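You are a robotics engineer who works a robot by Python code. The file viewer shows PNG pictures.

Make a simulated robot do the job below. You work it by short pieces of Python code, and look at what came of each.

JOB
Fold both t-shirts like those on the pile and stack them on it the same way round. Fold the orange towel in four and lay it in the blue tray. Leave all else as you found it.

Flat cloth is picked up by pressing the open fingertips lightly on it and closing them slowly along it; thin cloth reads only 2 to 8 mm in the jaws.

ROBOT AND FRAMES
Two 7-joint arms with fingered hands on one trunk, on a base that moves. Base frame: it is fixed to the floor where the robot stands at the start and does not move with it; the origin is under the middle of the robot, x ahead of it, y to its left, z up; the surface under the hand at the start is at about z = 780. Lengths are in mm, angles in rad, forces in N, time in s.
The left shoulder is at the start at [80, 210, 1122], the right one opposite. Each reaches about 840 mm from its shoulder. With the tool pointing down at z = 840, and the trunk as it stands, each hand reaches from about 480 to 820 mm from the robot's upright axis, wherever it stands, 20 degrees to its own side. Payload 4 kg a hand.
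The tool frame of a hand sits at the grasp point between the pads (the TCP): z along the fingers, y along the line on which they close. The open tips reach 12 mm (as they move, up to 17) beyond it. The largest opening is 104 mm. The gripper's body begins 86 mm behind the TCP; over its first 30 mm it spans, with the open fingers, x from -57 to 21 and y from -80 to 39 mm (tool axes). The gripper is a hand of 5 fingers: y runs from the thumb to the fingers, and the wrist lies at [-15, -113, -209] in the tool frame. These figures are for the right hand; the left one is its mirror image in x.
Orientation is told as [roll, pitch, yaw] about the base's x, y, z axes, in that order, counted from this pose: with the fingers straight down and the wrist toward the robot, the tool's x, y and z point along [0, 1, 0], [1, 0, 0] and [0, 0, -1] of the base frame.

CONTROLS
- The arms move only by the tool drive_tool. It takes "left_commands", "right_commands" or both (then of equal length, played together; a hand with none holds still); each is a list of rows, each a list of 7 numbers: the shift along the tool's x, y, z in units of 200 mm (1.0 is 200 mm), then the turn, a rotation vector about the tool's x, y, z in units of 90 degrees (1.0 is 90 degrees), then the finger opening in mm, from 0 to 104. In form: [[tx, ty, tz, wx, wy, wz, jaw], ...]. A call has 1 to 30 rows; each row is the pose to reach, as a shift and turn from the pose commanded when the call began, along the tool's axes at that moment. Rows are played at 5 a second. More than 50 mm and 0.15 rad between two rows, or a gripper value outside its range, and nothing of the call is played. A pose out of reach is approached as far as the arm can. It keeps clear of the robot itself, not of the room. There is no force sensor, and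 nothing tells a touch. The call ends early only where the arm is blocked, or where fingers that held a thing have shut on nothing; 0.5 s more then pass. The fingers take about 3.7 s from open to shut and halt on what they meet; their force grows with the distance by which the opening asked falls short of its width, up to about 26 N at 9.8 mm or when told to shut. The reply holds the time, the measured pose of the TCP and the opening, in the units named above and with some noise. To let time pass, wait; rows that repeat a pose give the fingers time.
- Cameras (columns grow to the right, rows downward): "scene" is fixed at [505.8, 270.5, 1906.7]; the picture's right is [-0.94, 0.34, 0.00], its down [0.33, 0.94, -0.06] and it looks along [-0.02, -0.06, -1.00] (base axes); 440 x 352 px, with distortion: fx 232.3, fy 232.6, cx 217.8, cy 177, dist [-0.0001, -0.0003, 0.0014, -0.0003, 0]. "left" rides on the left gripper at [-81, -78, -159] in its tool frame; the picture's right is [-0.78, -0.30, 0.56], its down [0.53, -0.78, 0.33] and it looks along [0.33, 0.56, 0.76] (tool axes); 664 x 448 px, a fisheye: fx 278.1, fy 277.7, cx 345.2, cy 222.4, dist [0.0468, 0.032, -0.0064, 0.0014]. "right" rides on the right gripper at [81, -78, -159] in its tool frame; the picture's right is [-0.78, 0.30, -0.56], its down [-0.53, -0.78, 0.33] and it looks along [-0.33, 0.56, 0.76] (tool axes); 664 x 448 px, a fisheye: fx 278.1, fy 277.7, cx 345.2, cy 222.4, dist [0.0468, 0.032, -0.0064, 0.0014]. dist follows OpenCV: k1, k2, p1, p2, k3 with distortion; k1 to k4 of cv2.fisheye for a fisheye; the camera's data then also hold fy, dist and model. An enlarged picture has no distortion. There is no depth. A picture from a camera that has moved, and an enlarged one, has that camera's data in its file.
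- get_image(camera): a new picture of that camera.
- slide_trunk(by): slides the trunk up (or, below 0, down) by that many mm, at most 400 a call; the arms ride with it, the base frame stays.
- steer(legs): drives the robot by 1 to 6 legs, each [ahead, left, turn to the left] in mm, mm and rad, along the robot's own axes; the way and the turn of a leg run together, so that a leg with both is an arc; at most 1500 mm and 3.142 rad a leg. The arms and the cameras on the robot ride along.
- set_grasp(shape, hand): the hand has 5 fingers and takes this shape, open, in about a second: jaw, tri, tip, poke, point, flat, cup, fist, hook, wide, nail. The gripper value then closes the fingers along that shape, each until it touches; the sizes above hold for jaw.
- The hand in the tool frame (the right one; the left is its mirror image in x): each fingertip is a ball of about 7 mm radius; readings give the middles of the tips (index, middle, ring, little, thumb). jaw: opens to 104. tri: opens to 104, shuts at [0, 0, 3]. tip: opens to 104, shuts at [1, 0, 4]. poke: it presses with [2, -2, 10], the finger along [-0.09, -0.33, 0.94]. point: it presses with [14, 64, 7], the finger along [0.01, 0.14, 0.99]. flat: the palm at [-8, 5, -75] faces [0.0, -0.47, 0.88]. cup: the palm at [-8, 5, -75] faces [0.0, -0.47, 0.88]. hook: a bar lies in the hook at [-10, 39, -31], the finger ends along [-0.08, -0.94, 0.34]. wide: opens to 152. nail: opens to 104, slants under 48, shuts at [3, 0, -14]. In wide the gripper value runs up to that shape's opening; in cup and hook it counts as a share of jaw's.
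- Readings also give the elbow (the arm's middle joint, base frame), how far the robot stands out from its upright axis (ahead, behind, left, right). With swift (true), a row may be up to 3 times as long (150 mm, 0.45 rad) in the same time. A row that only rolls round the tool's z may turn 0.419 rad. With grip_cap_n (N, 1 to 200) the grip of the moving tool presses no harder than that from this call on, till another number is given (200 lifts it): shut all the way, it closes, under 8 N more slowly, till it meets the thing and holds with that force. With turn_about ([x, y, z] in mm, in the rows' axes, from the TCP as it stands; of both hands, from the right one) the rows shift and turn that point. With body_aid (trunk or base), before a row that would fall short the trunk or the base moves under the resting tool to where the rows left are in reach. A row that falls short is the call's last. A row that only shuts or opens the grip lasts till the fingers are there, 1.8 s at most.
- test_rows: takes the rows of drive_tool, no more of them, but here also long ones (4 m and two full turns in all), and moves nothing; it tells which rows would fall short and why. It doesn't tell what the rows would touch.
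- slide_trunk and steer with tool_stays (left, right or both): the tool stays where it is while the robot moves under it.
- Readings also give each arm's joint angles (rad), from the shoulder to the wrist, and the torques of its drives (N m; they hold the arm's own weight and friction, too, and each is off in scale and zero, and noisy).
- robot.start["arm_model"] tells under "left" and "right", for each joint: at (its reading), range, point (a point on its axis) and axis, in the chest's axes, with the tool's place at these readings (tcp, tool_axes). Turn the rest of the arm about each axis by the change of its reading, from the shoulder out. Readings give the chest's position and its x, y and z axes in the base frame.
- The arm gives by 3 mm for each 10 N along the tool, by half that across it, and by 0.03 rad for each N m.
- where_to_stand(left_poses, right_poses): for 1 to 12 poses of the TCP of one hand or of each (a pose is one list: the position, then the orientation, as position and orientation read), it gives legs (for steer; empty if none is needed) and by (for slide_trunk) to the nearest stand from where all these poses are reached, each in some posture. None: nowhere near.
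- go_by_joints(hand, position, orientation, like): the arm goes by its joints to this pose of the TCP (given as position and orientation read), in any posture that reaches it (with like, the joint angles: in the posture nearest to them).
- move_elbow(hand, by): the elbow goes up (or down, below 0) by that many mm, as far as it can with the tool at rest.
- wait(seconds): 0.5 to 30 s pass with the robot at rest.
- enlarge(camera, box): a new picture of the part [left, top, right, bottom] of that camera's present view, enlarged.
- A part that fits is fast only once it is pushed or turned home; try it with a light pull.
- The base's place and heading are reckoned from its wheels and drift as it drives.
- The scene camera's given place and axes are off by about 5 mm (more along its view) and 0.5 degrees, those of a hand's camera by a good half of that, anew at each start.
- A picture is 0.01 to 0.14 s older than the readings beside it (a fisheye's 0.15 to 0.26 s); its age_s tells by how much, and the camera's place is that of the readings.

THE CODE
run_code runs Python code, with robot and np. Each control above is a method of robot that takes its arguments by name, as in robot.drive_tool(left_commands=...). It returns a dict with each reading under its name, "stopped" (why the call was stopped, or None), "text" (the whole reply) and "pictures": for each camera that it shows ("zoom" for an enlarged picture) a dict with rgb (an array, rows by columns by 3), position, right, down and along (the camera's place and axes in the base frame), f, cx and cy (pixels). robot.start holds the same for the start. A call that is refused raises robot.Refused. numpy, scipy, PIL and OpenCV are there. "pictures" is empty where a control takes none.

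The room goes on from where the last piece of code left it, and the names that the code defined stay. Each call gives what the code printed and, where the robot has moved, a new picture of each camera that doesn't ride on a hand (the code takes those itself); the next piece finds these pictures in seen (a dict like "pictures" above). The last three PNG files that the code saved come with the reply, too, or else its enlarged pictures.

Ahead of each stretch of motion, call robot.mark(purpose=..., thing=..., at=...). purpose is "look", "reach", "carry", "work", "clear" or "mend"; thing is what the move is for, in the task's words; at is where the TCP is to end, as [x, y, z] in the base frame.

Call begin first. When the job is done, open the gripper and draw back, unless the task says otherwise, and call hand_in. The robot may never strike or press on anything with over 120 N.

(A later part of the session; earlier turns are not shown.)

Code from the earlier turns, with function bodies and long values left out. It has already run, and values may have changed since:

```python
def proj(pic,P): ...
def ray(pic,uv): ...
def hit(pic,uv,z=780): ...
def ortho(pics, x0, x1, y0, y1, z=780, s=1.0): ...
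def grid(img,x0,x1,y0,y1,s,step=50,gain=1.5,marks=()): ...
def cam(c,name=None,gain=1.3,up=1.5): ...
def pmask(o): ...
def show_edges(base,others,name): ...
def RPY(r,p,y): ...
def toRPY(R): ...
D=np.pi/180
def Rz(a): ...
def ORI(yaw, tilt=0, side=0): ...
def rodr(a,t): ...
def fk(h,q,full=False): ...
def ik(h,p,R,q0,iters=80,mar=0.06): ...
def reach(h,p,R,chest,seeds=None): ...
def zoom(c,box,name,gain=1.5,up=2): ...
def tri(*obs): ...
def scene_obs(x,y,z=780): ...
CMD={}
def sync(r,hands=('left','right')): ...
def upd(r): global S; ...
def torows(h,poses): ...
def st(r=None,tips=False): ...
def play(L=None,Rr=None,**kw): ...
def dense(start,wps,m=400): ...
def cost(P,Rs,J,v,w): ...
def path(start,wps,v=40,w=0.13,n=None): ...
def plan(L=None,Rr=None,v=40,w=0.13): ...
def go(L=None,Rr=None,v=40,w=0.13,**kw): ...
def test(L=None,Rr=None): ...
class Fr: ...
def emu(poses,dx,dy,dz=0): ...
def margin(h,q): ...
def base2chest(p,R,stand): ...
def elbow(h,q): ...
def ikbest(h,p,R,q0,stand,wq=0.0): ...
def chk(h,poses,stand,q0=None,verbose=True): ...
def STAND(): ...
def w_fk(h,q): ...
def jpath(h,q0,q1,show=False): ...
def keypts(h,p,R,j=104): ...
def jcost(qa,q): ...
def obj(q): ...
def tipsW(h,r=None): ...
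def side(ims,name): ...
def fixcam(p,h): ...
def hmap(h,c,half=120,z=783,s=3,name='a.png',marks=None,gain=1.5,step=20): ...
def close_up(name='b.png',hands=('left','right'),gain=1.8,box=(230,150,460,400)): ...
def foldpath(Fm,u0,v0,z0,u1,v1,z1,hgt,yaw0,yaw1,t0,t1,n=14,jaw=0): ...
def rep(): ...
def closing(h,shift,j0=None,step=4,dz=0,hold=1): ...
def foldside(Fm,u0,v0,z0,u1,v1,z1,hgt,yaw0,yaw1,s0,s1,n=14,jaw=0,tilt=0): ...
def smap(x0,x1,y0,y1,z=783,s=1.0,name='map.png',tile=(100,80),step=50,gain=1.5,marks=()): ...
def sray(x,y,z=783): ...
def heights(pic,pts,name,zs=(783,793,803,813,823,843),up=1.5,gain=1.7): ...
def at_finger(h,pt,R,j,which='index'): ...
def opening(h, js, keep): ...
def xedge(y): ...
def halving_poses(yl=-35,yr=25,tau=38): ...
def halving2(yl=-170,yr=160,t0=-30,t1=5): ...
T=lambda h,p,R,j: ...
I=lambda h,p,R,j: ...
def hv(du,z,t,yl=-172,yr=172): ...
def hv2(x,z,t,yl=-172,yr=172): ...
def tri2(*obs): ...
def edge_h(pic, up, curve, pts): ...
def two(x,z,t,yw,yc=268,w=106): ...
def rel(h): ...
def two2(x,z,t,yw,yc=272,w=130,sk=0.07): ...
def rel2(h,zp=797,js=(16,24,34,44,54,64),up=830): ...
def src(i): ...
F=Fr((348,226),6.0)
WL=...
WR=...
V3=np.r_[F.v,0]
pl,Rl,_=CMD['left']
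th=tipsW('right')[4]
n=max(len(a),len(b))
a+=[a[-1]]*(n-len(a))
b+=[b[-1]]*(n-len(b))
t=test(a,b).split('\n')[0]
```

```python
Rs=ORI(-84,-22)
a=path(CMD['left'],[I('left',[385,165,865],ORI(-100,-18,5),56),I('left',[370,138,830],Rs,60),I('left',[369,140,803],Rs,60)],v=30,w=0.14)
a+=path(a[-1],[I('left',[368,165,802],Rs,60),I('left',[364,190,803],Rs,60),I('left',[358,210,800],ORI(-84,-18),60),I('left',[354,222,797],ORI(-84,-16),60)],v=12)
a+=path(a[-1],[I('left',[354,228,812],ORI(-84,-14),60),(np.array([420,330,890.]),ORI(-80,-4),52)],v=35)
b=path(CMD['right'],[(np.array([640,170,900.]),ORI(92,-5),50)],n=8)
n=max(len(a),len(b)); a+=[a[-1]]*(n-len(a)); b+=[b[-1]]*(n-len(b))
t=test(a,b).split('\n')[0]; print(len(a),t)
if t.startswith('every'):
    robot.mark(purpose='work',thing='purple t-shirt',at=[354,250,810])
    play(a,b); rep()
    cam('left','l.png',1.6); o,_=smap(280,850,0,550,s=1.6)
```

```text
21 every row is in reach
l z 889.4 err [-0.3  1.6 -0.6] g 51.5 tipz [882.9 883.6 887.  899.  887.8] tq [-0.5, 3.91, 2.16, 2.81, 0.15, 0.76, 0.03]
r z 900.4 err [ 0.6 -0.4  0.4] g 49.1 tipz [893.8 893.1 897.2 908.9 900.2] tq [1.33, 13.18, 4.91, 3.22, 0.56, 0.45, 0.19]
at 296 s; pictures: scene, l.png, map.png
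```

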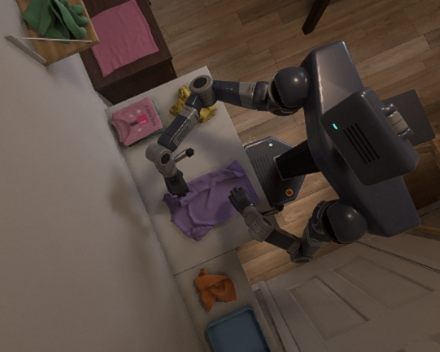

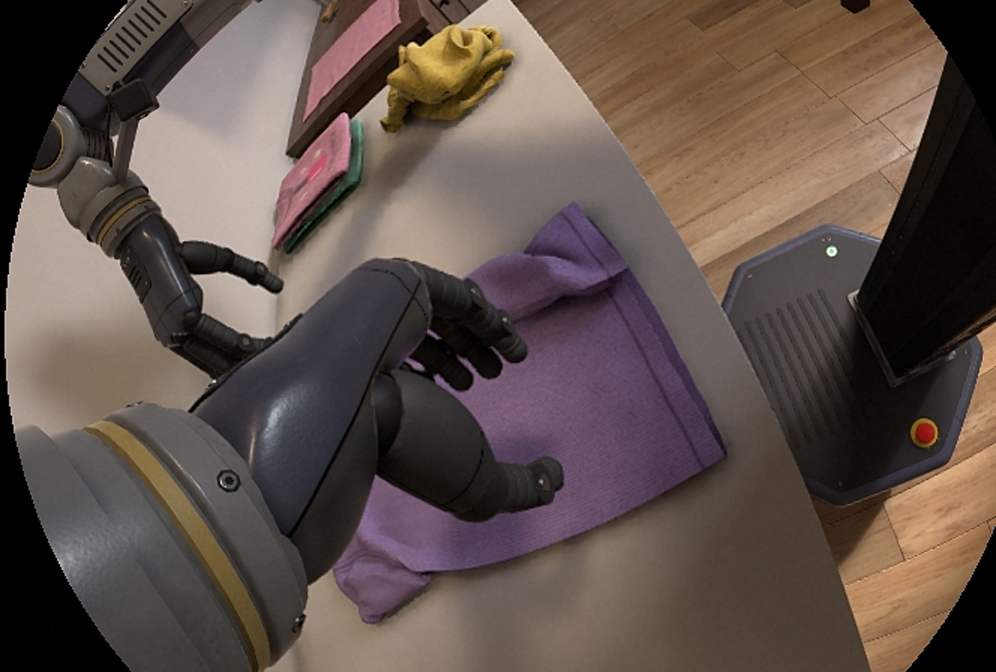

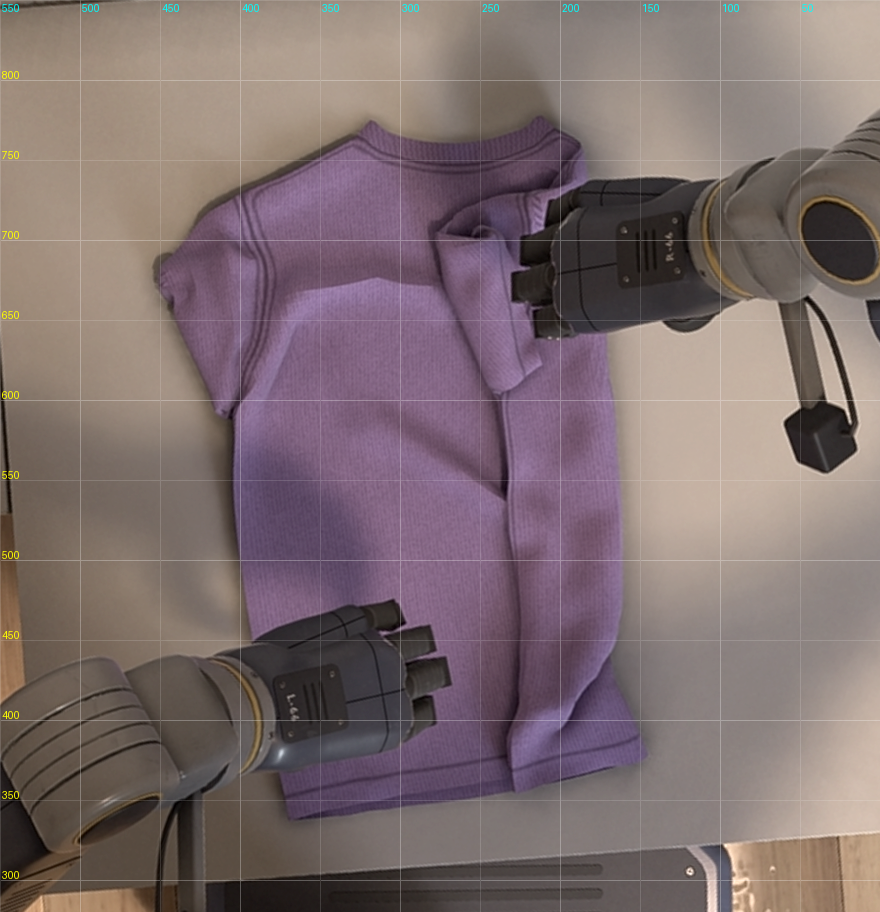

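```python
RR=ORI(176,-25)
for yend,tend in ((60,30),(70,30),(50,25)):
    b=path(CMD['right'],[(np.array([450,175,890.]),ORI(135,-12),70),T('right',[388,178,840],RR,90),T('right',[386,178,790],RR,90),T('right',[322,176,790],RR,90),T('right',[330,176,812],RR,90),T('right',[345,340,812],RR,90),
       I('right',[275,345,762],RR,88),I('right',[298,345,793],RR,70),I('right',[300,345,794],RR,2),
       (np.array([305,330,818.]),ORI(140,-10),0),(np.array([306,305,824.]),ORI(100,10),0),(np.array([308,272,808.]),ORI(yend,tend),0)])
    print(yend,len(b),test(None,b).split('\n')[0][:300])
```

```text
60 48 every row is in reach
70 47 every row is in reach
50 49 every row is in reach
at 296 s; pictures: scene
```

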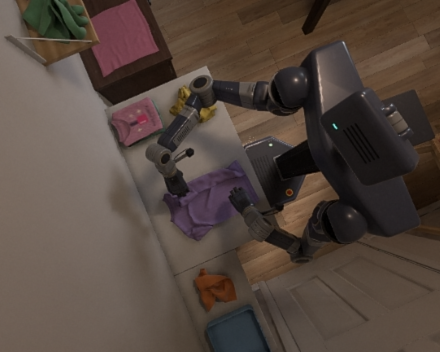

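```python
RR=ORI(176,-25); Rd=ORI(-85,0.5)
b=path(CMD['right'],[(np.array([470,175,890.]),ORI(135,-12),70),T('right',[404,172,840],RR,90),T('right',[401,172,800],RR,90)],w=0.14)
a=path(CMD['left'],[(np.array([385,328,850.]),Rd,50),(np.array([379,327,801.]),Rd,50)],n=len(b))
b+=[T('right',[401,172,790.5],RR,90)]; a+=[(np.array([379,327,792.5]),Rd,50)]
b+=path(b[-1],[T('right',[329,167,790.5],RR,90)],n=6); a+=path(a[-1],[(np.array([321,324,792.5]),Rd,50)],n=6)
b+=[T('right',[329,167,803],RR,90)]; a+=[(np.array([321,324,806.]),Rd,50)]
a2=path(a[-1],[(np.array([345,345,860.]),ORI(-82,2),50),(np.array([500,420,880.]),ORI(-65,2),48),(np.array([625,428,850.]),ORI(-48,0),46)],v=45)
b2=path(b[-1],[T('right',[335,180,818],RR,90),T('right',[345,260,822],RR,90),T('right',[352,338,815],RR,90)],n=len(a2))
a+=a2; b+=b2
t=test(a,b).split('\n')[0]; print(len(a),t)
if t.startswith('every'):
    robot.mark(purpose='work',thing='purple t-shirt',at=[321,324,792])
    play(a,b); rep()
    side([hmap('left',(620,410),half=90,z=790,name=None),hmap('right',(330,330),half=90,z=783,name=None)],'a.png'); close_up('b.png',box=(200,130,480,440)); o,_=smap(230,800,0,550,s=1.6)
```

```text
29 every row is in reach
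l z 849.9 err [-0.5  1.4 -0.1] g 45.5 tipz [845.3 845.7 849.6 862.6 846.5] tq [0.19, 8.71, 4.59, 2.72, 0.0, 0.89, -0.04]
r z 795.9 err [-0.2 -0.4  0.5] g 91.0 tipz [771.  770.3 773.6 789.  816.5] tq [1.63, 7.36, 3.73, 4.32, 0.16, 0.3, 0.1]
at 302 s; pictures: scene, a.png, b.png, map.png
```

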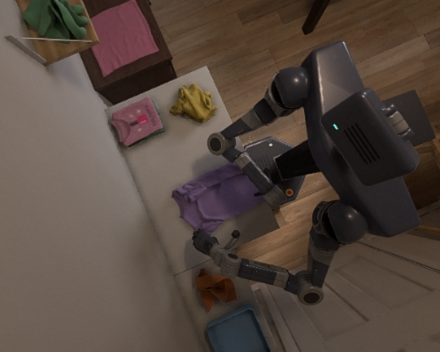

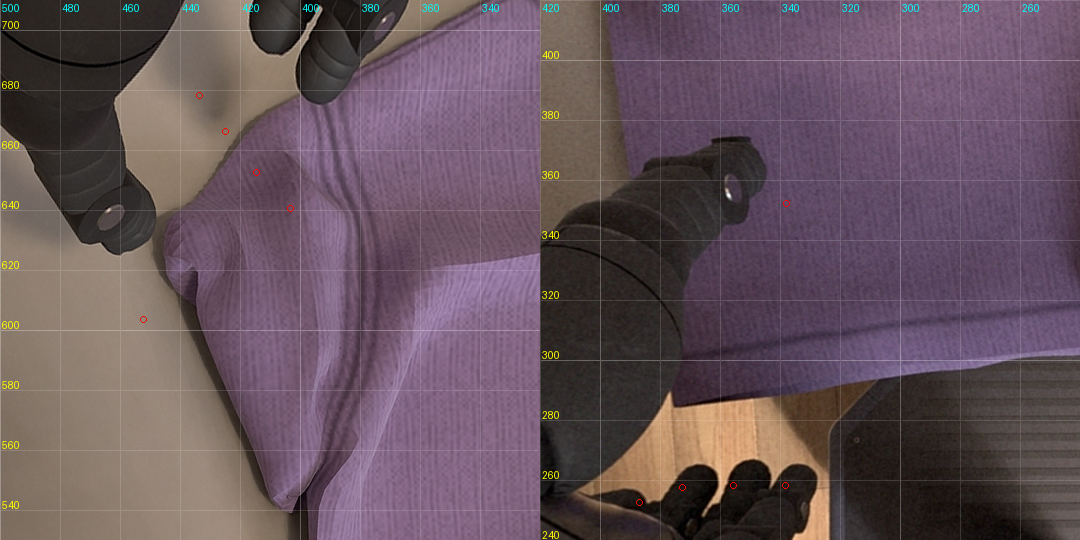

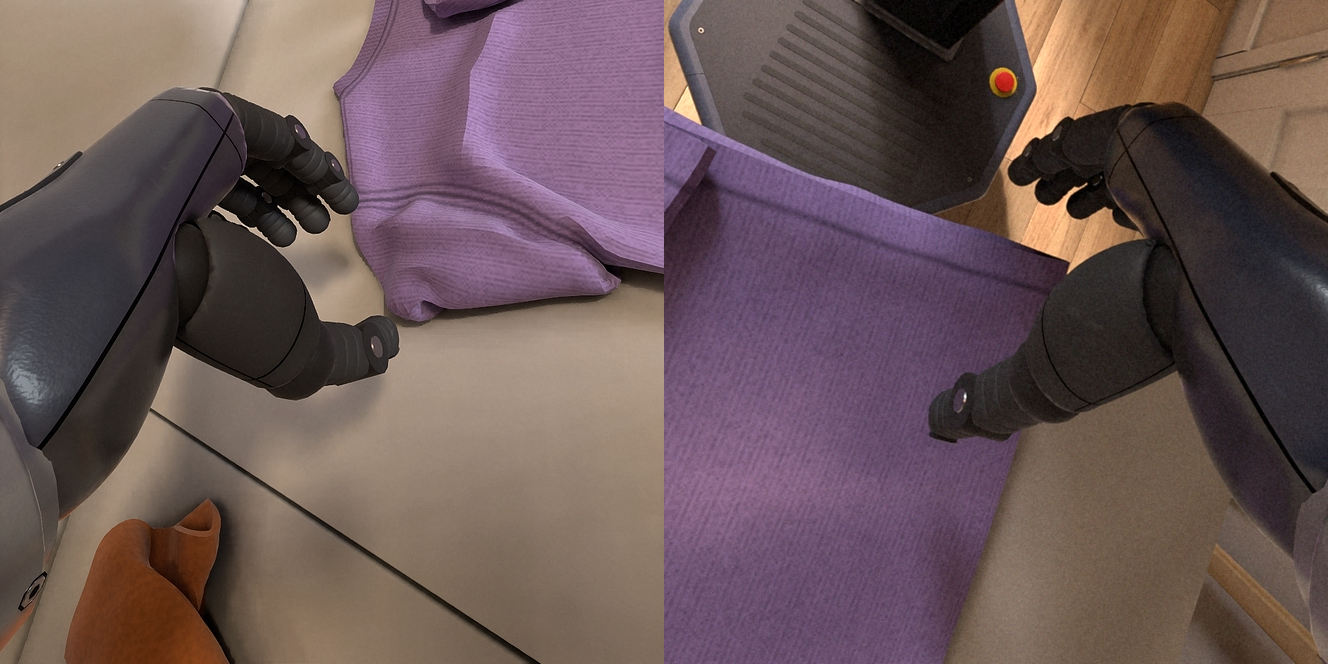

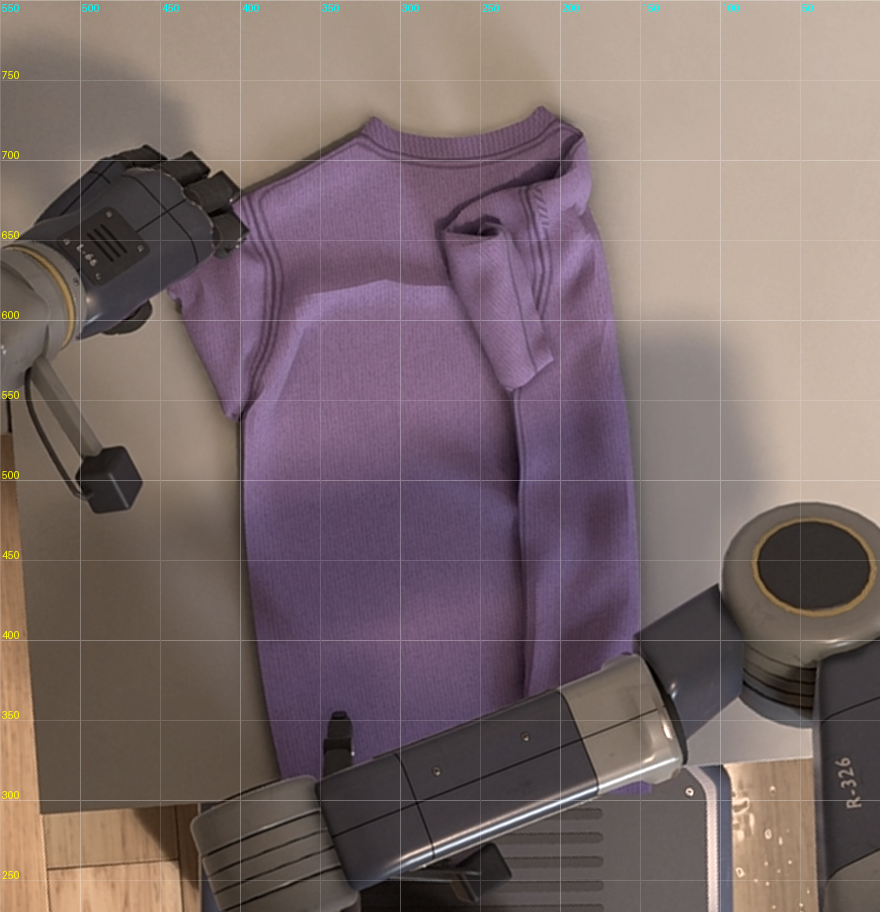

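```python
F=Fr((295,229),5.0); V3=np.r_[F.v,0]; U3=np.r_[F.u,0]
RR=ORI(178,-25); e=xedge(353)
Pp=np.array([646,413,791.]); YL=-49
a=path(CMD['left'],[(Pp+[0,0,22],ORI(YL,0),44),(Pp+[0,0,7],ORI(YL,0),44)],n=4)+[(Pp,ORI(YL,0),44)]
b=[I('right',p,RR,j) for p,j in [([e-42,347,763],90),([e-30,353,762],88),([e-19,353,769],84),([e-11,353,779],78),([e-5,353,791],68)]]
robot.mark(purpose='reach',thing='purple t-shirt left sleeve and hem corner',at=Pp.tolist())
t=test(a,b).split('\n')[0]; print(len(a),len(b),t)
if t.startswith('every'):
    play(a,b,grip_cap_n=8); rep(); close_up('a.png',gain=2.2)
    dl=np.array([np.cos(YL*D),np.sin(YL*D),0])
    a=closing('left',dl*8)
    b=[]
    for j in (61,54,47,40,33,26,19,13,7,0,0,0):
        p,R,_=I('right',[e-3,353,793.5],RR,max(j,2)); b.append((p,R,j))
    play(a,b,grip_cap_n=8); rep(); close_up('b.png',gain=2.2); print(F.uv(CMD['left'][0]),F.uv(CMD['right'][0]),CMD['right'][0])
```

```text
5 5 every row is in reach
l z 793.0 err [-0.1  1.4  2. ] g 45.0 tipz [789.6 789.1 792.9 804.5 789.5] tq [-0.29, 7.9, 2.92, 1.75, -0.25, 0.28, -0.04]
r z 812.3 err [ 0.1 -0.5  0.1] g 69.2 tipz [791.4 790.9 794.7 805.6 827.5] tq [1.28, 8.63, 4.16, 3.63, 0.25, 0.19, 0.13]
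l z 792.1 err [0.1 0.8 1.1] g 14.3 tipz [789.4 789.2 791.6 804.1 791. ] tq [-0.23, 9.24, 3.4, 1.98, -0.23, 0.31, -0.03]
r z 800.5 err [ 0.3 -1.1 -0.2] g 0.0 tipz [793.  794.9 800.6 809.8 801.4] tq [1.11, 8.68, 4.07, 3.96, 0.23, 0.2, 0.15]
[370.4 146.2] [ 24.1 128.2] [307.80287708 358.78648929 800.71748637]
at 308 s; pictures: scene, a.png, b.png
```

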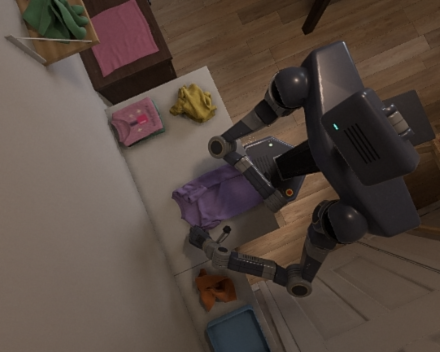

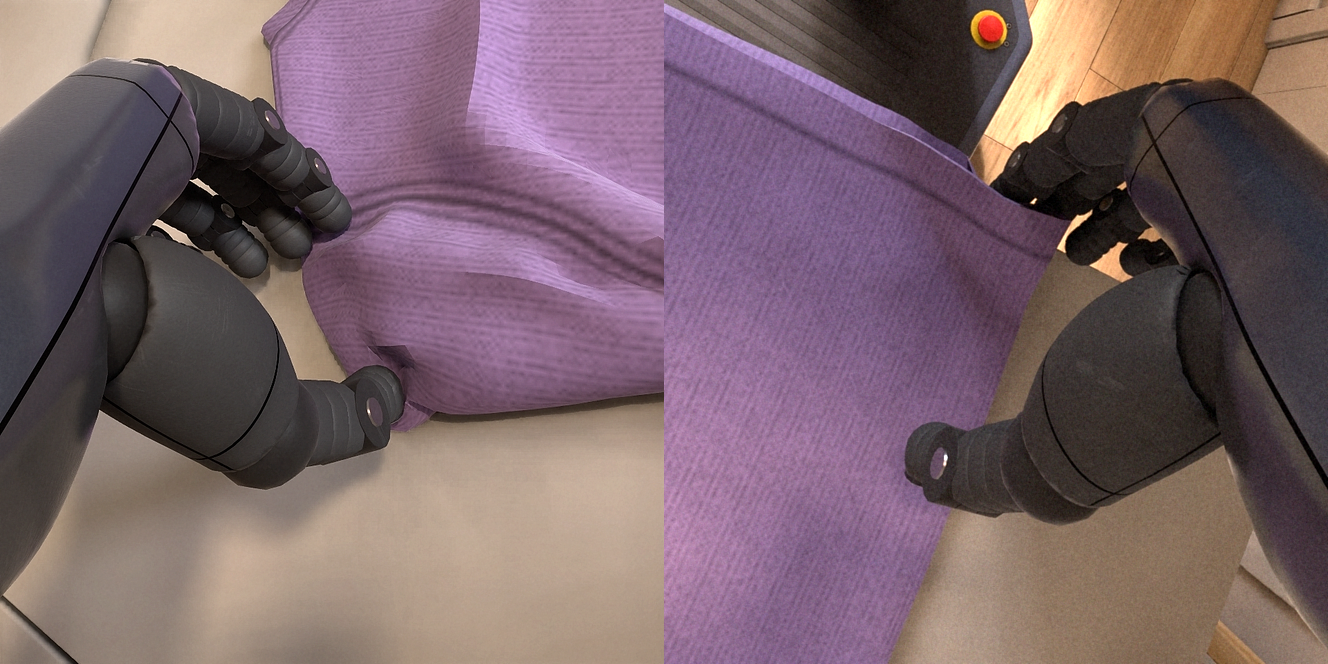

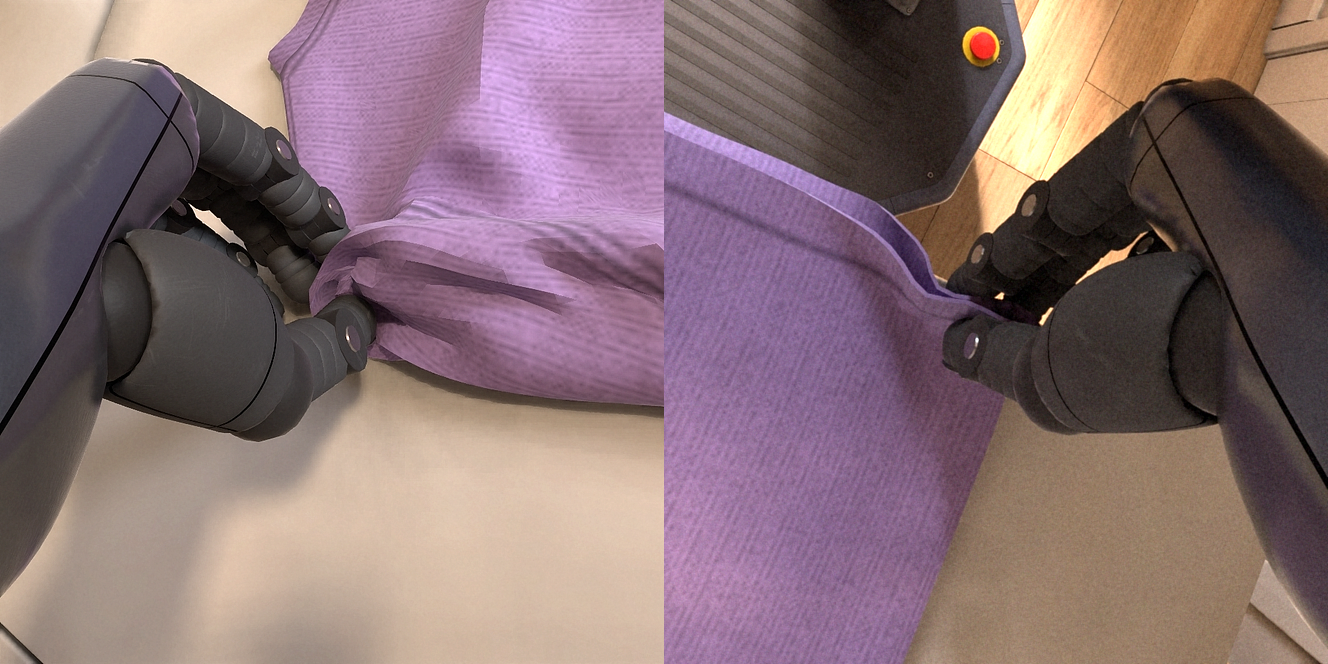

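```python
WR=[(F.P(22,121,813),ORI(157,-18),0),(F.P(20,104,823),ORI(127,-3),0),(F.P(18,82,822),ORI(97,14),0),(F.P(16,61,810),ORI(70,30),0)]
WL=[(F.P(371,139,815),ORI(-60,-5),0),(F.P(372,119,835),ORI(-75,-13),0),(F.P(373,90,838),ORI(-89,-21),0),(F.P(373,58,820),ORI(-101,-30),0)]
a,b=plan(WL,WR,v=12,w=0.14); t=test(a,b).split('\n')[0]; print(len(a),t)
if t.startswith('every'):
    robot.mark(purpose='work',thing='purple t-shirt',at=F.P(16,61,810).round().tolist())
    play(a,b); rep()
    cam('left','l.png',1.6); cam('right','r.png',1.6); o,_=smap(230,800,0,550,s=1.6)
```

```text
16 every row is in reach
l z 819.7 err [-0.   0.7 -0.3] g 7.0 tipz [810.9 813.3 816.8 827.1 821.7] tq [0.06, 14.2, 4.37, 0.91, 0.0, 0.24, 0.05]
r z 809.8 err [ 0.3 -1.2 -0.2] g 0.0 tipz [808.2 807.2 809.7 821.4 802.5] tq [1.03, -6.28, -1.15, 6.56, 0.96, -0.22, 0.23]
at 312 s; pictures: scene, l.png, r.png, map.png
```

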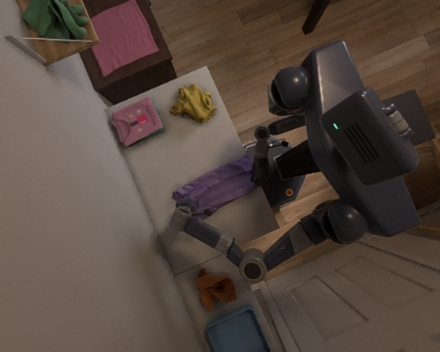

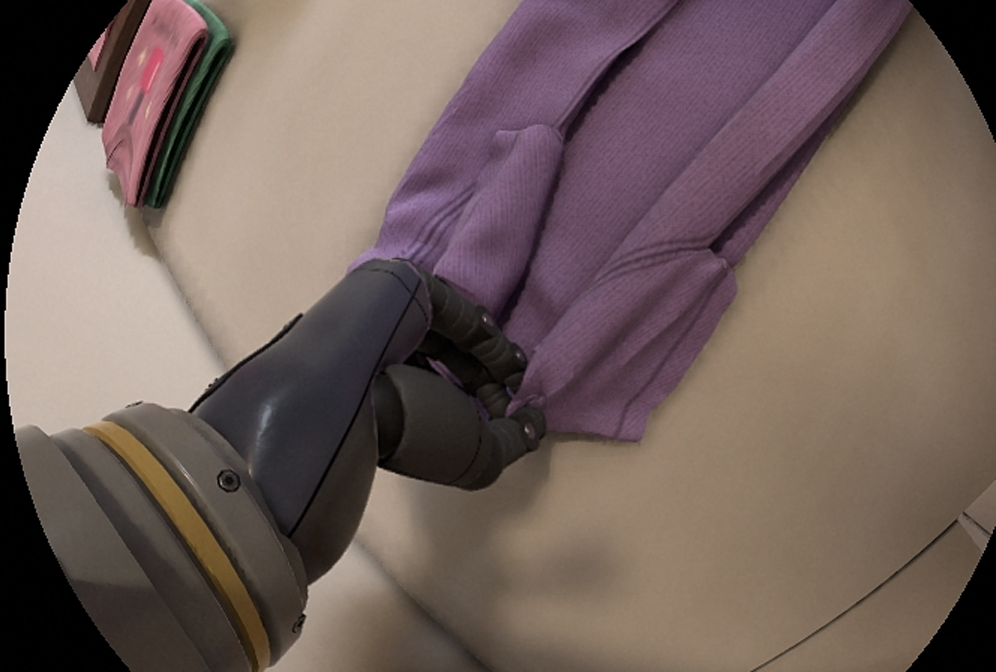

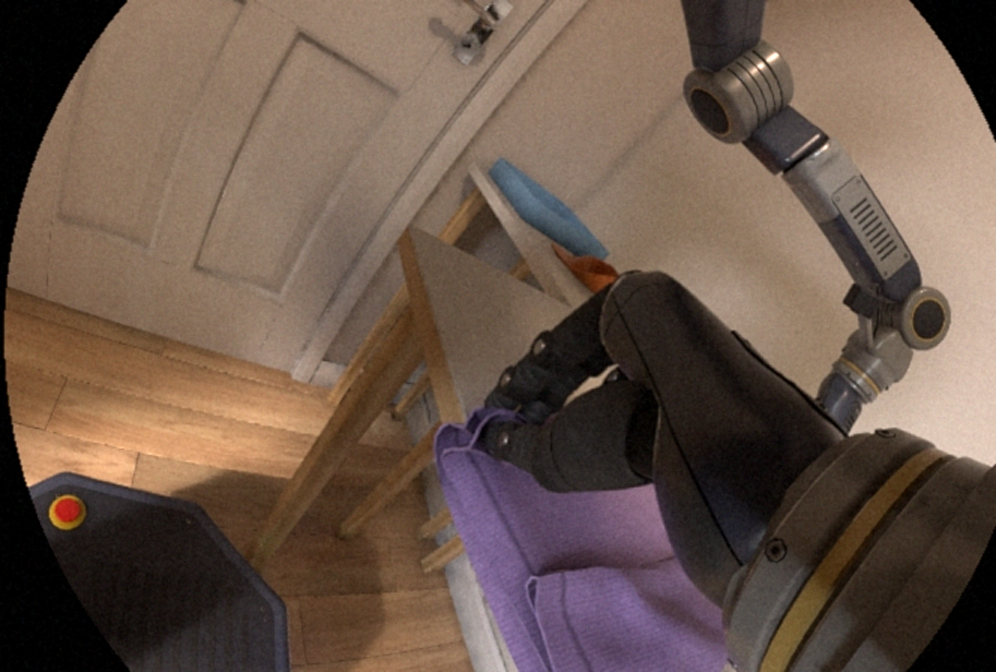

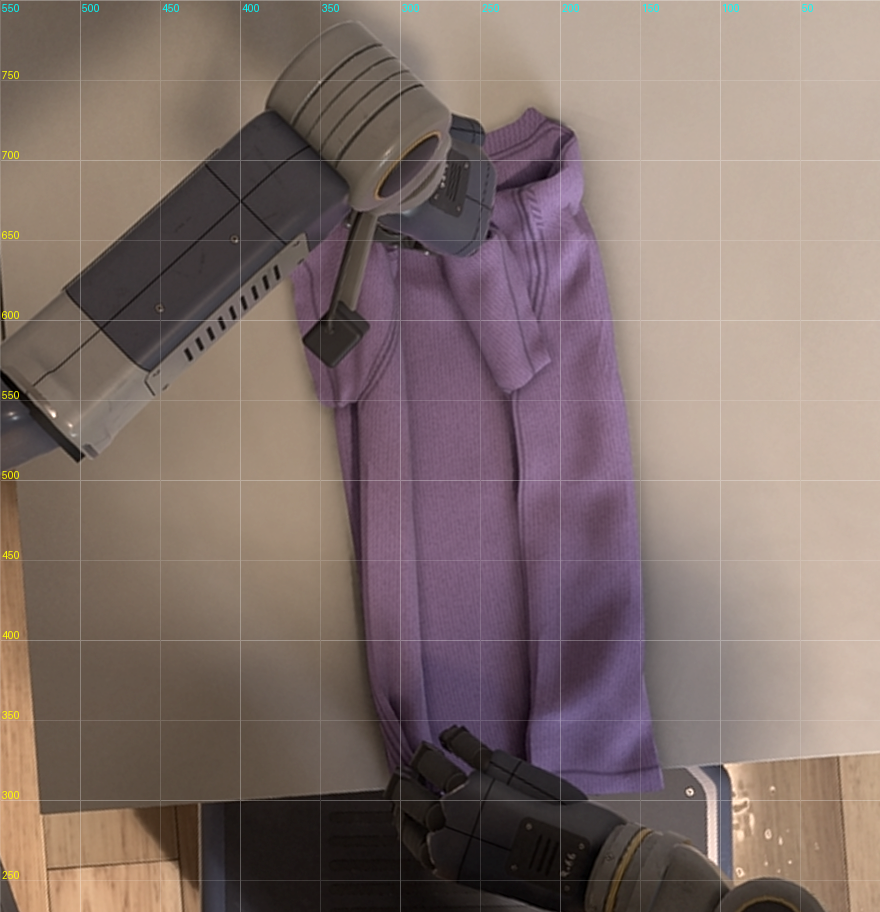

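```python
th=tipsW('left')[4]; print(th,F.uv(th))
a=[T('left',th+V3*dv+[0,0,dz],ORI(-101,t),j) for dv,dz,t,j in [(0,-2,-28,15),(2,-2,-24,24),(6,2,-18,32),(14,14,-10,36)]]
Rc=ORI(-85,16)
a+=path(a[-1],[T('left',F.P(345,110,850),ORI(-92,4),44),T('left',F.P(325,140,825),Rc,50)],v=30)
t=test(a,None).split('\n')[0]; print(len(a),t)
if t.startswith('every'):
    robot.mark(purpose='mend',thing='purple t-shirt left sleeve',at=a[-1][0].round().tolist())
    play(a,None); rep()
    zl=zoom('left',[250,130,500,380],'a.png',1.8,1.3); o,_=smap(480,760,160,440,s=3,step=20,tile=(70,60))
```

```text
[661.99378392 327.17413214 821.744017  ] [374.2  65.8]
9 every row is in reach
l z 836.3 err [-0.   1.4 -0.3] g 49.1 tipz [840.9 840.9 845.6 858.2 824.2] tq [-0.8, 10.07, 4.44, 2.87, 0.81, 0.28, 0.07]
r z 809.8 err [ 0.2 -0.7 -0.2] g 0.0 tipz [808.2 807.2 809.7 821.4 802.5] tq [1.32, -5.91, -1.11, 6.1, 1.0, -0.19, 0.21]
at 315 s; pictures: scene, a.png, map.png
```

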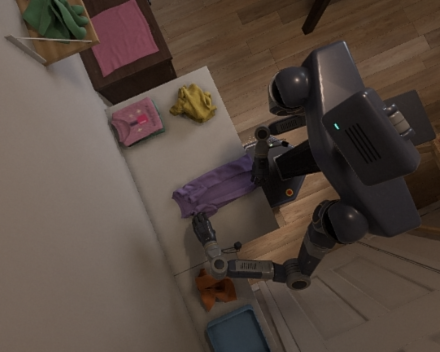

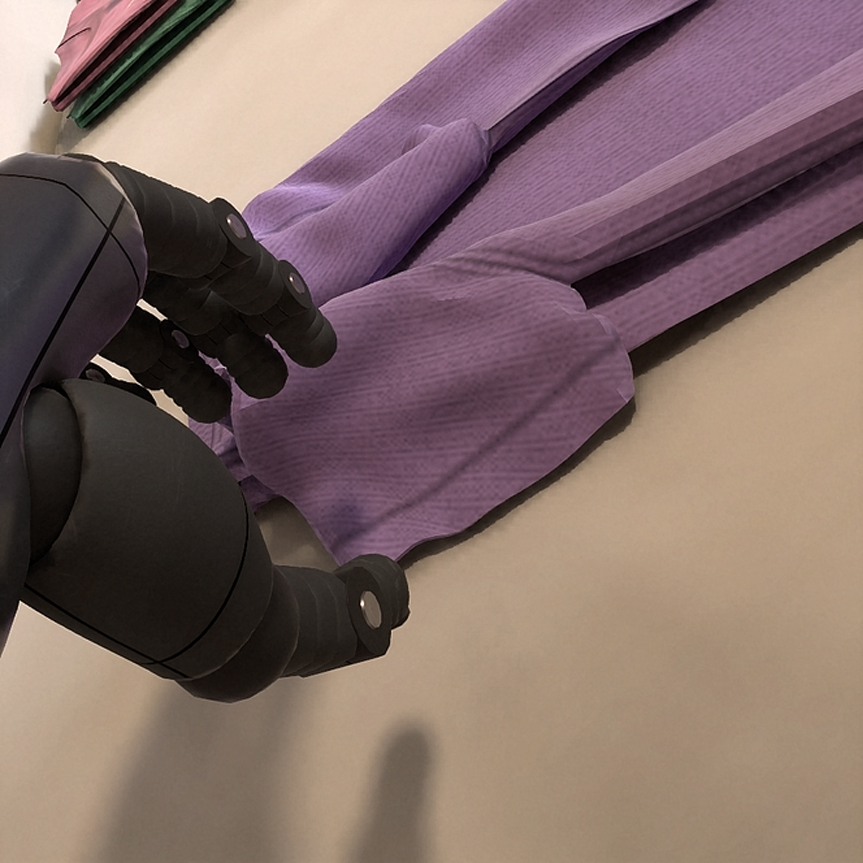

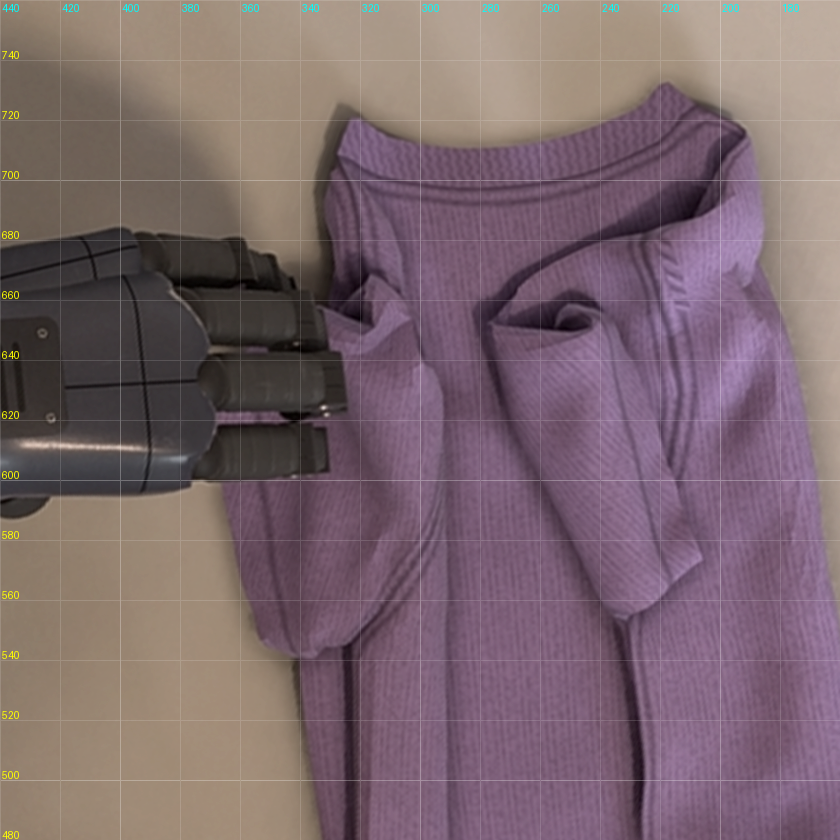

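```python
zl=fixcam(zl,'left')
print('seam'); edge_h(zl,1.3,[(578,288),(640,262),(700,232),(780,192),(862,150)],[(540,326),(520,325),(500,324)])
print('fold'); edge_h(zl,1.3,[(632,352),(700,315),(750,288),(862,225)],[(538,341),(520,339),(500,336)])
print('cuff'); edge_h(zl,1.3,[(575,287),(610,320),(630,360),(634,398),(560,460),(470,530),(405,560)],[(541,335),(546,352),(560,357),(580,362),(595,365)])
for uv in [(634,398),(470,530),(405,560),(340,563),(300,510)]: print(uv,[hit(zl,(uv[0]/1.3,uv[1]/1.3),z).round()[:2].tolist() for z in (785,795,805)])
```

```text
seam
(540, 326) [540. 325. 800.] 0.9
(520, 325) [520. 324. 797.] 0.4
(500, 324) [500. 323. 796.] 1.0
fold
(538, 341) [538. 341. 787.] 0.6
(520, 339) [520. 339. 786.] 0.7
(500, 336) [500. 336. 784.] 0.7
cuff
(541, 335) [541. 334. 795.] 10.5
(546, 352) [546. 351. 790.] 0.1
(560, 357) [560. 357. 785.] 0.9
(580, 362) [580. 362. 783.] 0.2
(595, 365) [595. 365. 781.] 0.4
(634, 398) [[548.0, 353.0], [546.0, 360.0], [545.0, 367.0]]
(470, 530) [[600.0, 369.0], [596.0, 375.0], [591.0, 381.0]]
(405, 560) [[621.0, 370.0], [616.0, 376.0], [610.0, 382.0]]
(340, 563) [[643.0, 363.0], [636.0, 369.0], [629.0, 376.0]]
(300, 510) [[657.0, 339.0], [649.0, 347.0], [642.0, 355.0]]
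at 315 s; pictures: none, as the robot has not moved
```

```python
Rc=ORI(-85,20)
a=path(CMD['left'],[T('left',[614,362,803],Rc,44)],v=22)+[T('left',[614,359,795],Rc,44),T('left',[614,359,789.5],Rc,44)]
a+=path(a[-1],[T('left',[613,404,789.5],Rc,44)],v=11)
t=test(a,None).split('\n')[0]; print(len(a),t)
if t.startswith('every'):
    robot.mark(purpose='mend',thing='purple t-shirt left sleeve',at=a[-1][0].round().tolist())
    play(a,None); rep()
    zl=zoom('left',[250,130,500,380],'a.png',1.8,1.3); o,_=smap(480,760,160,440,s=3,step=20,tile=(70,60))
```

```text
9 every row is in reach
l z 803.0 err [-0.5  0.5  0.8] g 44.2 tipz [809.  809.  813.3 825.8 790.6] tq [0.33, 9.53, 3.3, 2.36, 0.25, 0.02, -0.05]
r z 809.8 err [-0.  -0.9 -0.2] g 0.0 tipz [808.2 807.2 809.7 821.4 802.5] tq [1.01, -6.47, -0.99, 6.29, 1.09, -0.14, 0.17]
at 317 s; pictures: scene, a.png, map.png
```

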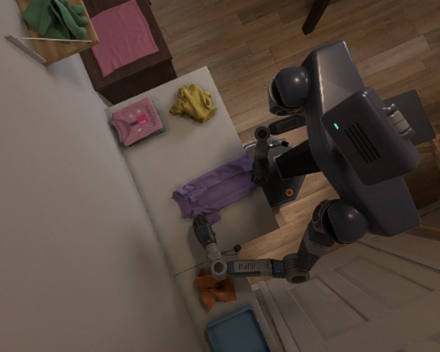

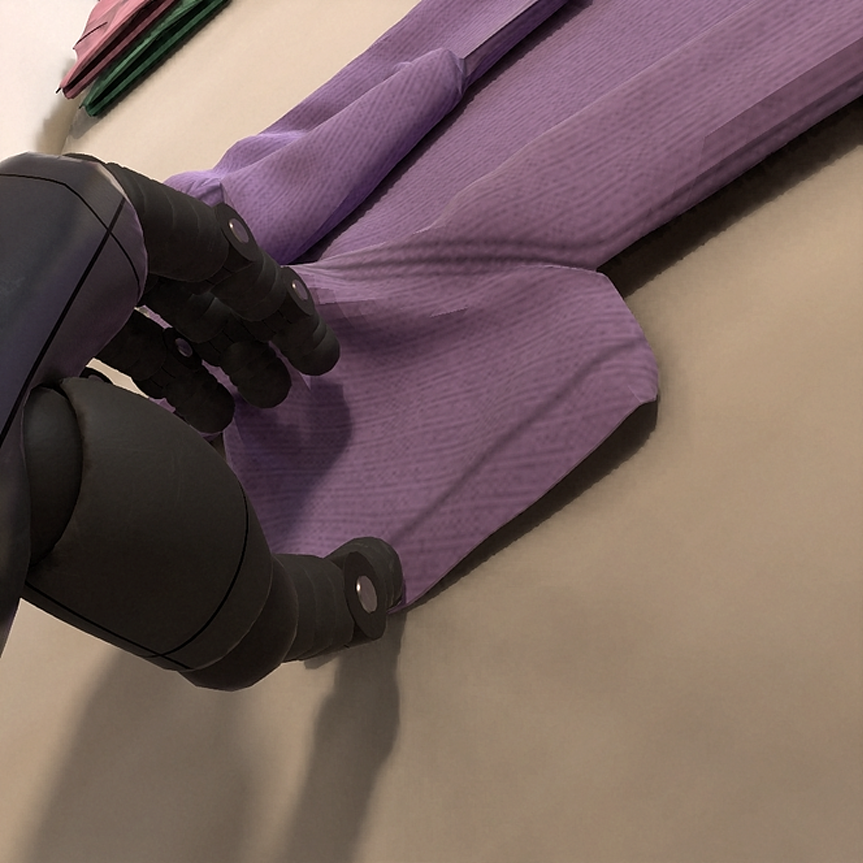

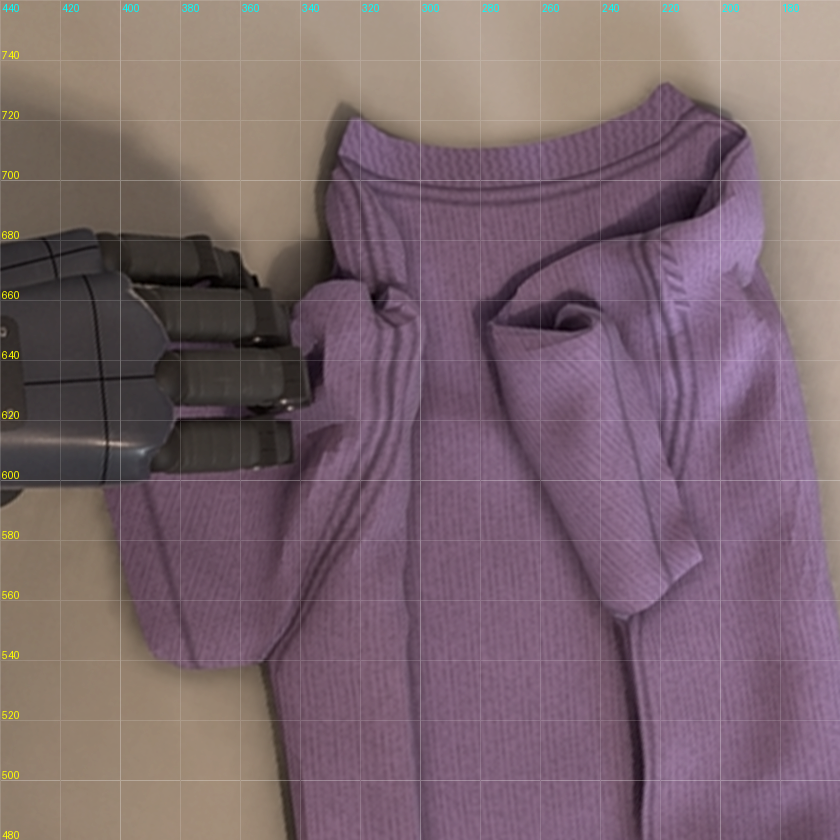

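```python
a=[T('left',[613,404,790],ORI(-85,t),j) for t,j in [(13,42),(6,40),(1,38)]]
a+=[(np.r_[a[-1][0][:2],791],ORI(-85,0),38)]
play(a,None,grip_cap_n=8); rep()
play(closing('left',[0,-4,0]),None,grip_cap_n=8); rep(); print(F.uv(CMD['left'][0]))
WL=[(F.P(330,108,815),ORI(-87,-5),0),(F.P(332,85,845),ORI(-91,-13),0),(F.P(334,50,848),ORI(-97,-22),0),(F.P(336,14,822),ORI(-103,-30),0)]
a=path(CMD['left'],WL,v=14); t=test(a,None).split('\n')[0]; print(len(a),t)
if t.startswith('every'):
    robot.mark(purpose='work',thing='purple t-shirt',at=F.P(336,14,822).round().tolist())
    play(a,None); rep()
    cam('left','l.png',1.6); cam('right','r.png',1.6); o,_=smap(230,800,0,550,s=1.6)
```

```text
l z 792.4 err [0.2 0.6 1.4] g 33.0 tipz [790.2 789.9 793.2 804.8 790.2] tq [-0.44, 9.61, 3.34, 1.26, 0.05, 0.07, -0.06]
r z 809.9 err [-0.  -1.  -0.1] g 0.0 tipz [808.3 807.3 809.8 821.5 802.6] tq [1.28, -5.88, -1.11, 6.01, 1.0, -0.21, 0.21]
l z 792.1 err [-0.   0.6  1.1] g 13.5 tipz [789.1 789.1 792.3 804.9 792.4] tq [-0.03, 9.77, 3.48, 1.67, -0.01, 0.16, -0.05]
r z 809.9 err [ 0.1 -1.  -0.1] g 0.0 tipz [808.3 807.3 809.8 821.5 802.6] tq [1.06, -6.38, -0.97, 6.38, 1.08, -0.14, 0.17]
[331.7 116.2]
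11 every row is in reach
l z 821.6 err [-0.1  0.8 -0.4] g 12.5 tipz [813.4 812.6 817.9 826.8 824.5] tq [-0.2, 13.42, 4.56, 0.96, 0.01, 0.19, 0.02]
r z 809.9 err [ 0.2 -1.4 -0.1] g 0.0 tipz [808.3 807.3 809.8 821.5 802.6] tq [0.99, -6.34, -0.96, 6.28, 1.08, -0.16, 0.17]
at 324 s; pictures: scene, l.png, r.png, map.png
```

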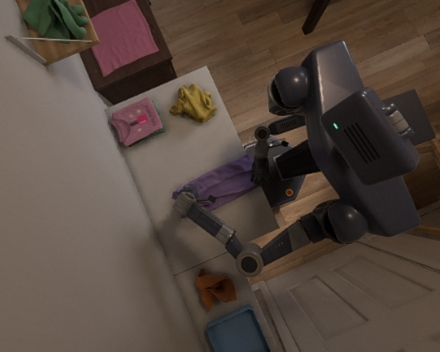

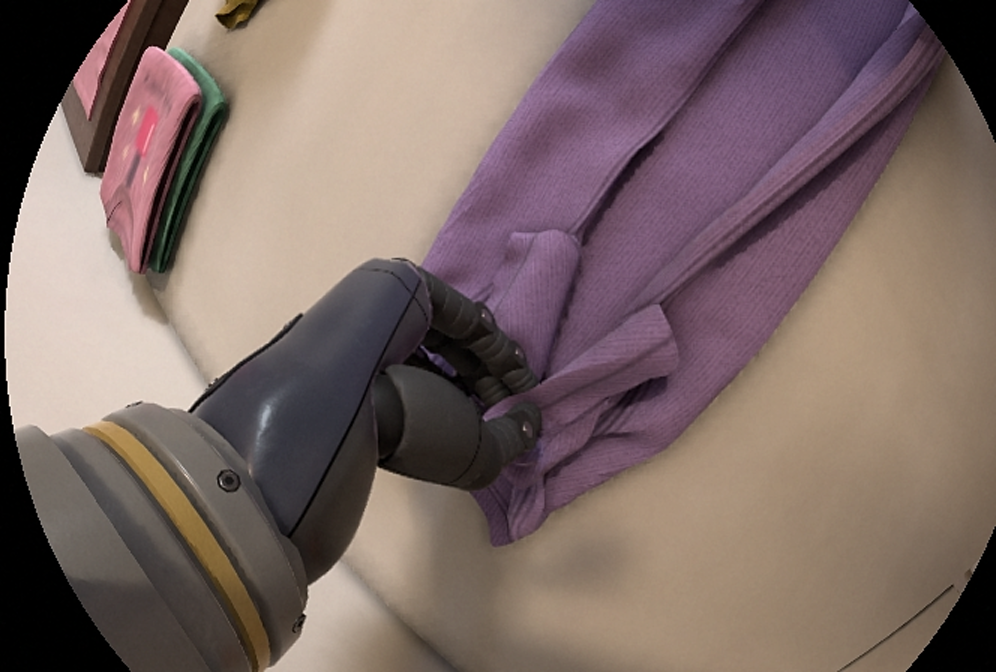

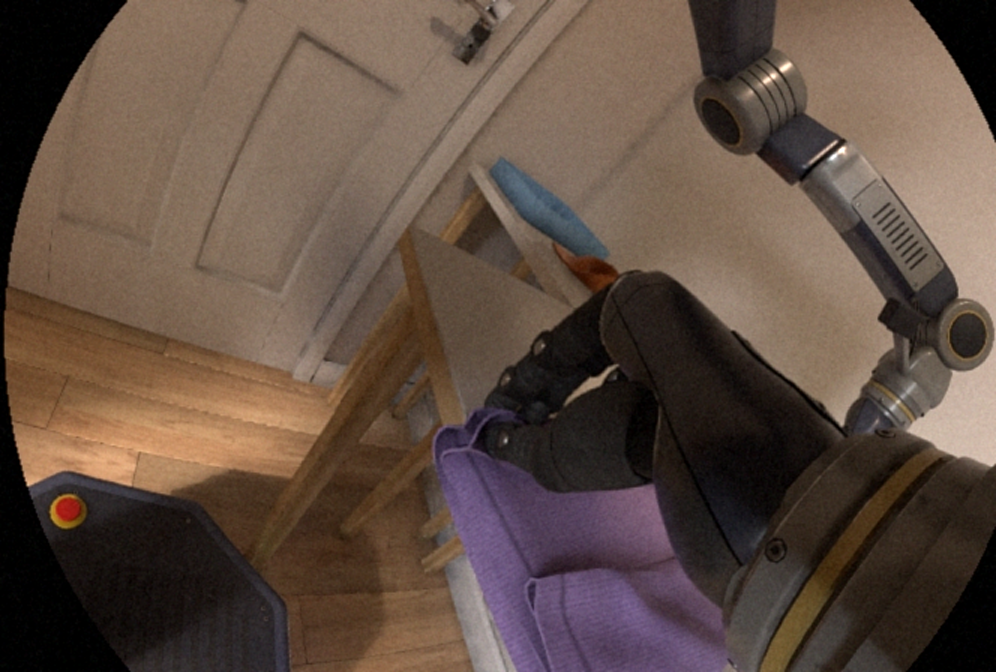

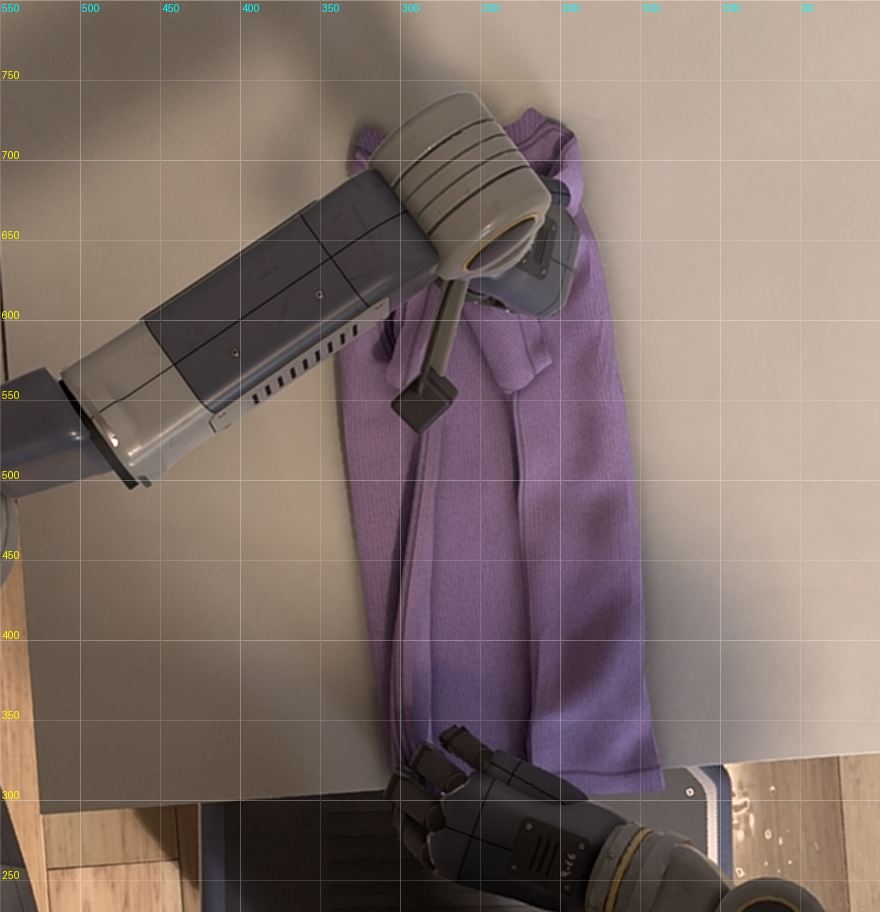

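```python
th=tipsW('left')[4]; ix=tipsW('right')[0]; print(F.uv(th),F.uv(ix),ix)
p0,R0_,_=CMD['left']
a=[(p0-V3*12+[0,0,-1],R0_,0)]
th=th-V3*12
a+=[T('left',th-V3*dv+[0,0,dz],ORI(-103,t),j) for dv,dz,t,j in [(0,-1,-28,18),(3,-2,-23,25),(9,-4,-17,32),(20,-7,-10,36),(33,-9,-4,38),(47,-10,0,38),(60,-9,2,38),(70,-2,2,38),(74,24,0,40)]]
b=[I('right',F.P(u,v,z),ORI(yw,t),j) for u,v,z,yw,t,j in [(14,64,807,72,26,0),(14,62,806,75,20,12),(15,58,804,79,12,22),(16,51,803,83,3,32),(17,41,802,87,-6,38),(18,29,800,90,-13,42),(18,18,799,92,-15,44),(18,10,806,94,-15,44),(20,6,830,100,-15,46)]]
a+=path(a[-1],[(np.array([560,330,895.]),ORI(-125,-10),60)],v=40,w=0.14)
b+=path(b[-1],[(np.array([345,200,870.]),ORI(135,-18),70)],v=40,w=0.14)
n=max(len(a),len(b)); a+=[a[-1]]*(n-len(a)); b+=[b[-1]]*(n-len(b))
print([keypts('left',*q)[[0,4],2].round().tolist() for q in a[:9]],[keypts('right',*q)[[0,4],2].round().tolist() for q in b[:9]])
t=test(a,b).split('\n')[0]; print(len(a),t)
if t.startswith('every'):
    robot.mark(purpose='clear',thing='purple t-shirt',at=[560,330,895])
    play(a,b); rep()
    cam('left','l.png',1.6); cam('right','r.png',1.6); o,_=smap(230,800,0,550,s=1.6)
```

```text
[336.3  19.3] [12.9 70. ] [301.77933425 299.83434788 808.29186145]
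[[814.0, 823.0], [807.0, 824.0], [806.0, 823.0], [806.0, 821.0], [808.0, 818.0], [811.0, 816.0], [813.0, 815.0], [816.0, 816.0], [823.0, 823.0]] [[807.0, 802.0], [806.0, 799.0], [804.0, 798.0], [803.0, 803.0], [802.0, 809.0], [800.0, 815.0], [799.0, 816.0], [806.0, 823.0], [830.0, 848.0]]
15 right hand would fall short: row 10, 11, 12, 13, 14, 15 (row 10: joint 1, 6 at its end (1 is at the shoulder); short by 6.0 mm and 0.087 rad; another posture of the arm reaches the last pose; with body_aid the robot looks for a place from which the rows are in reach)
at 324 s; pictures: scene
```

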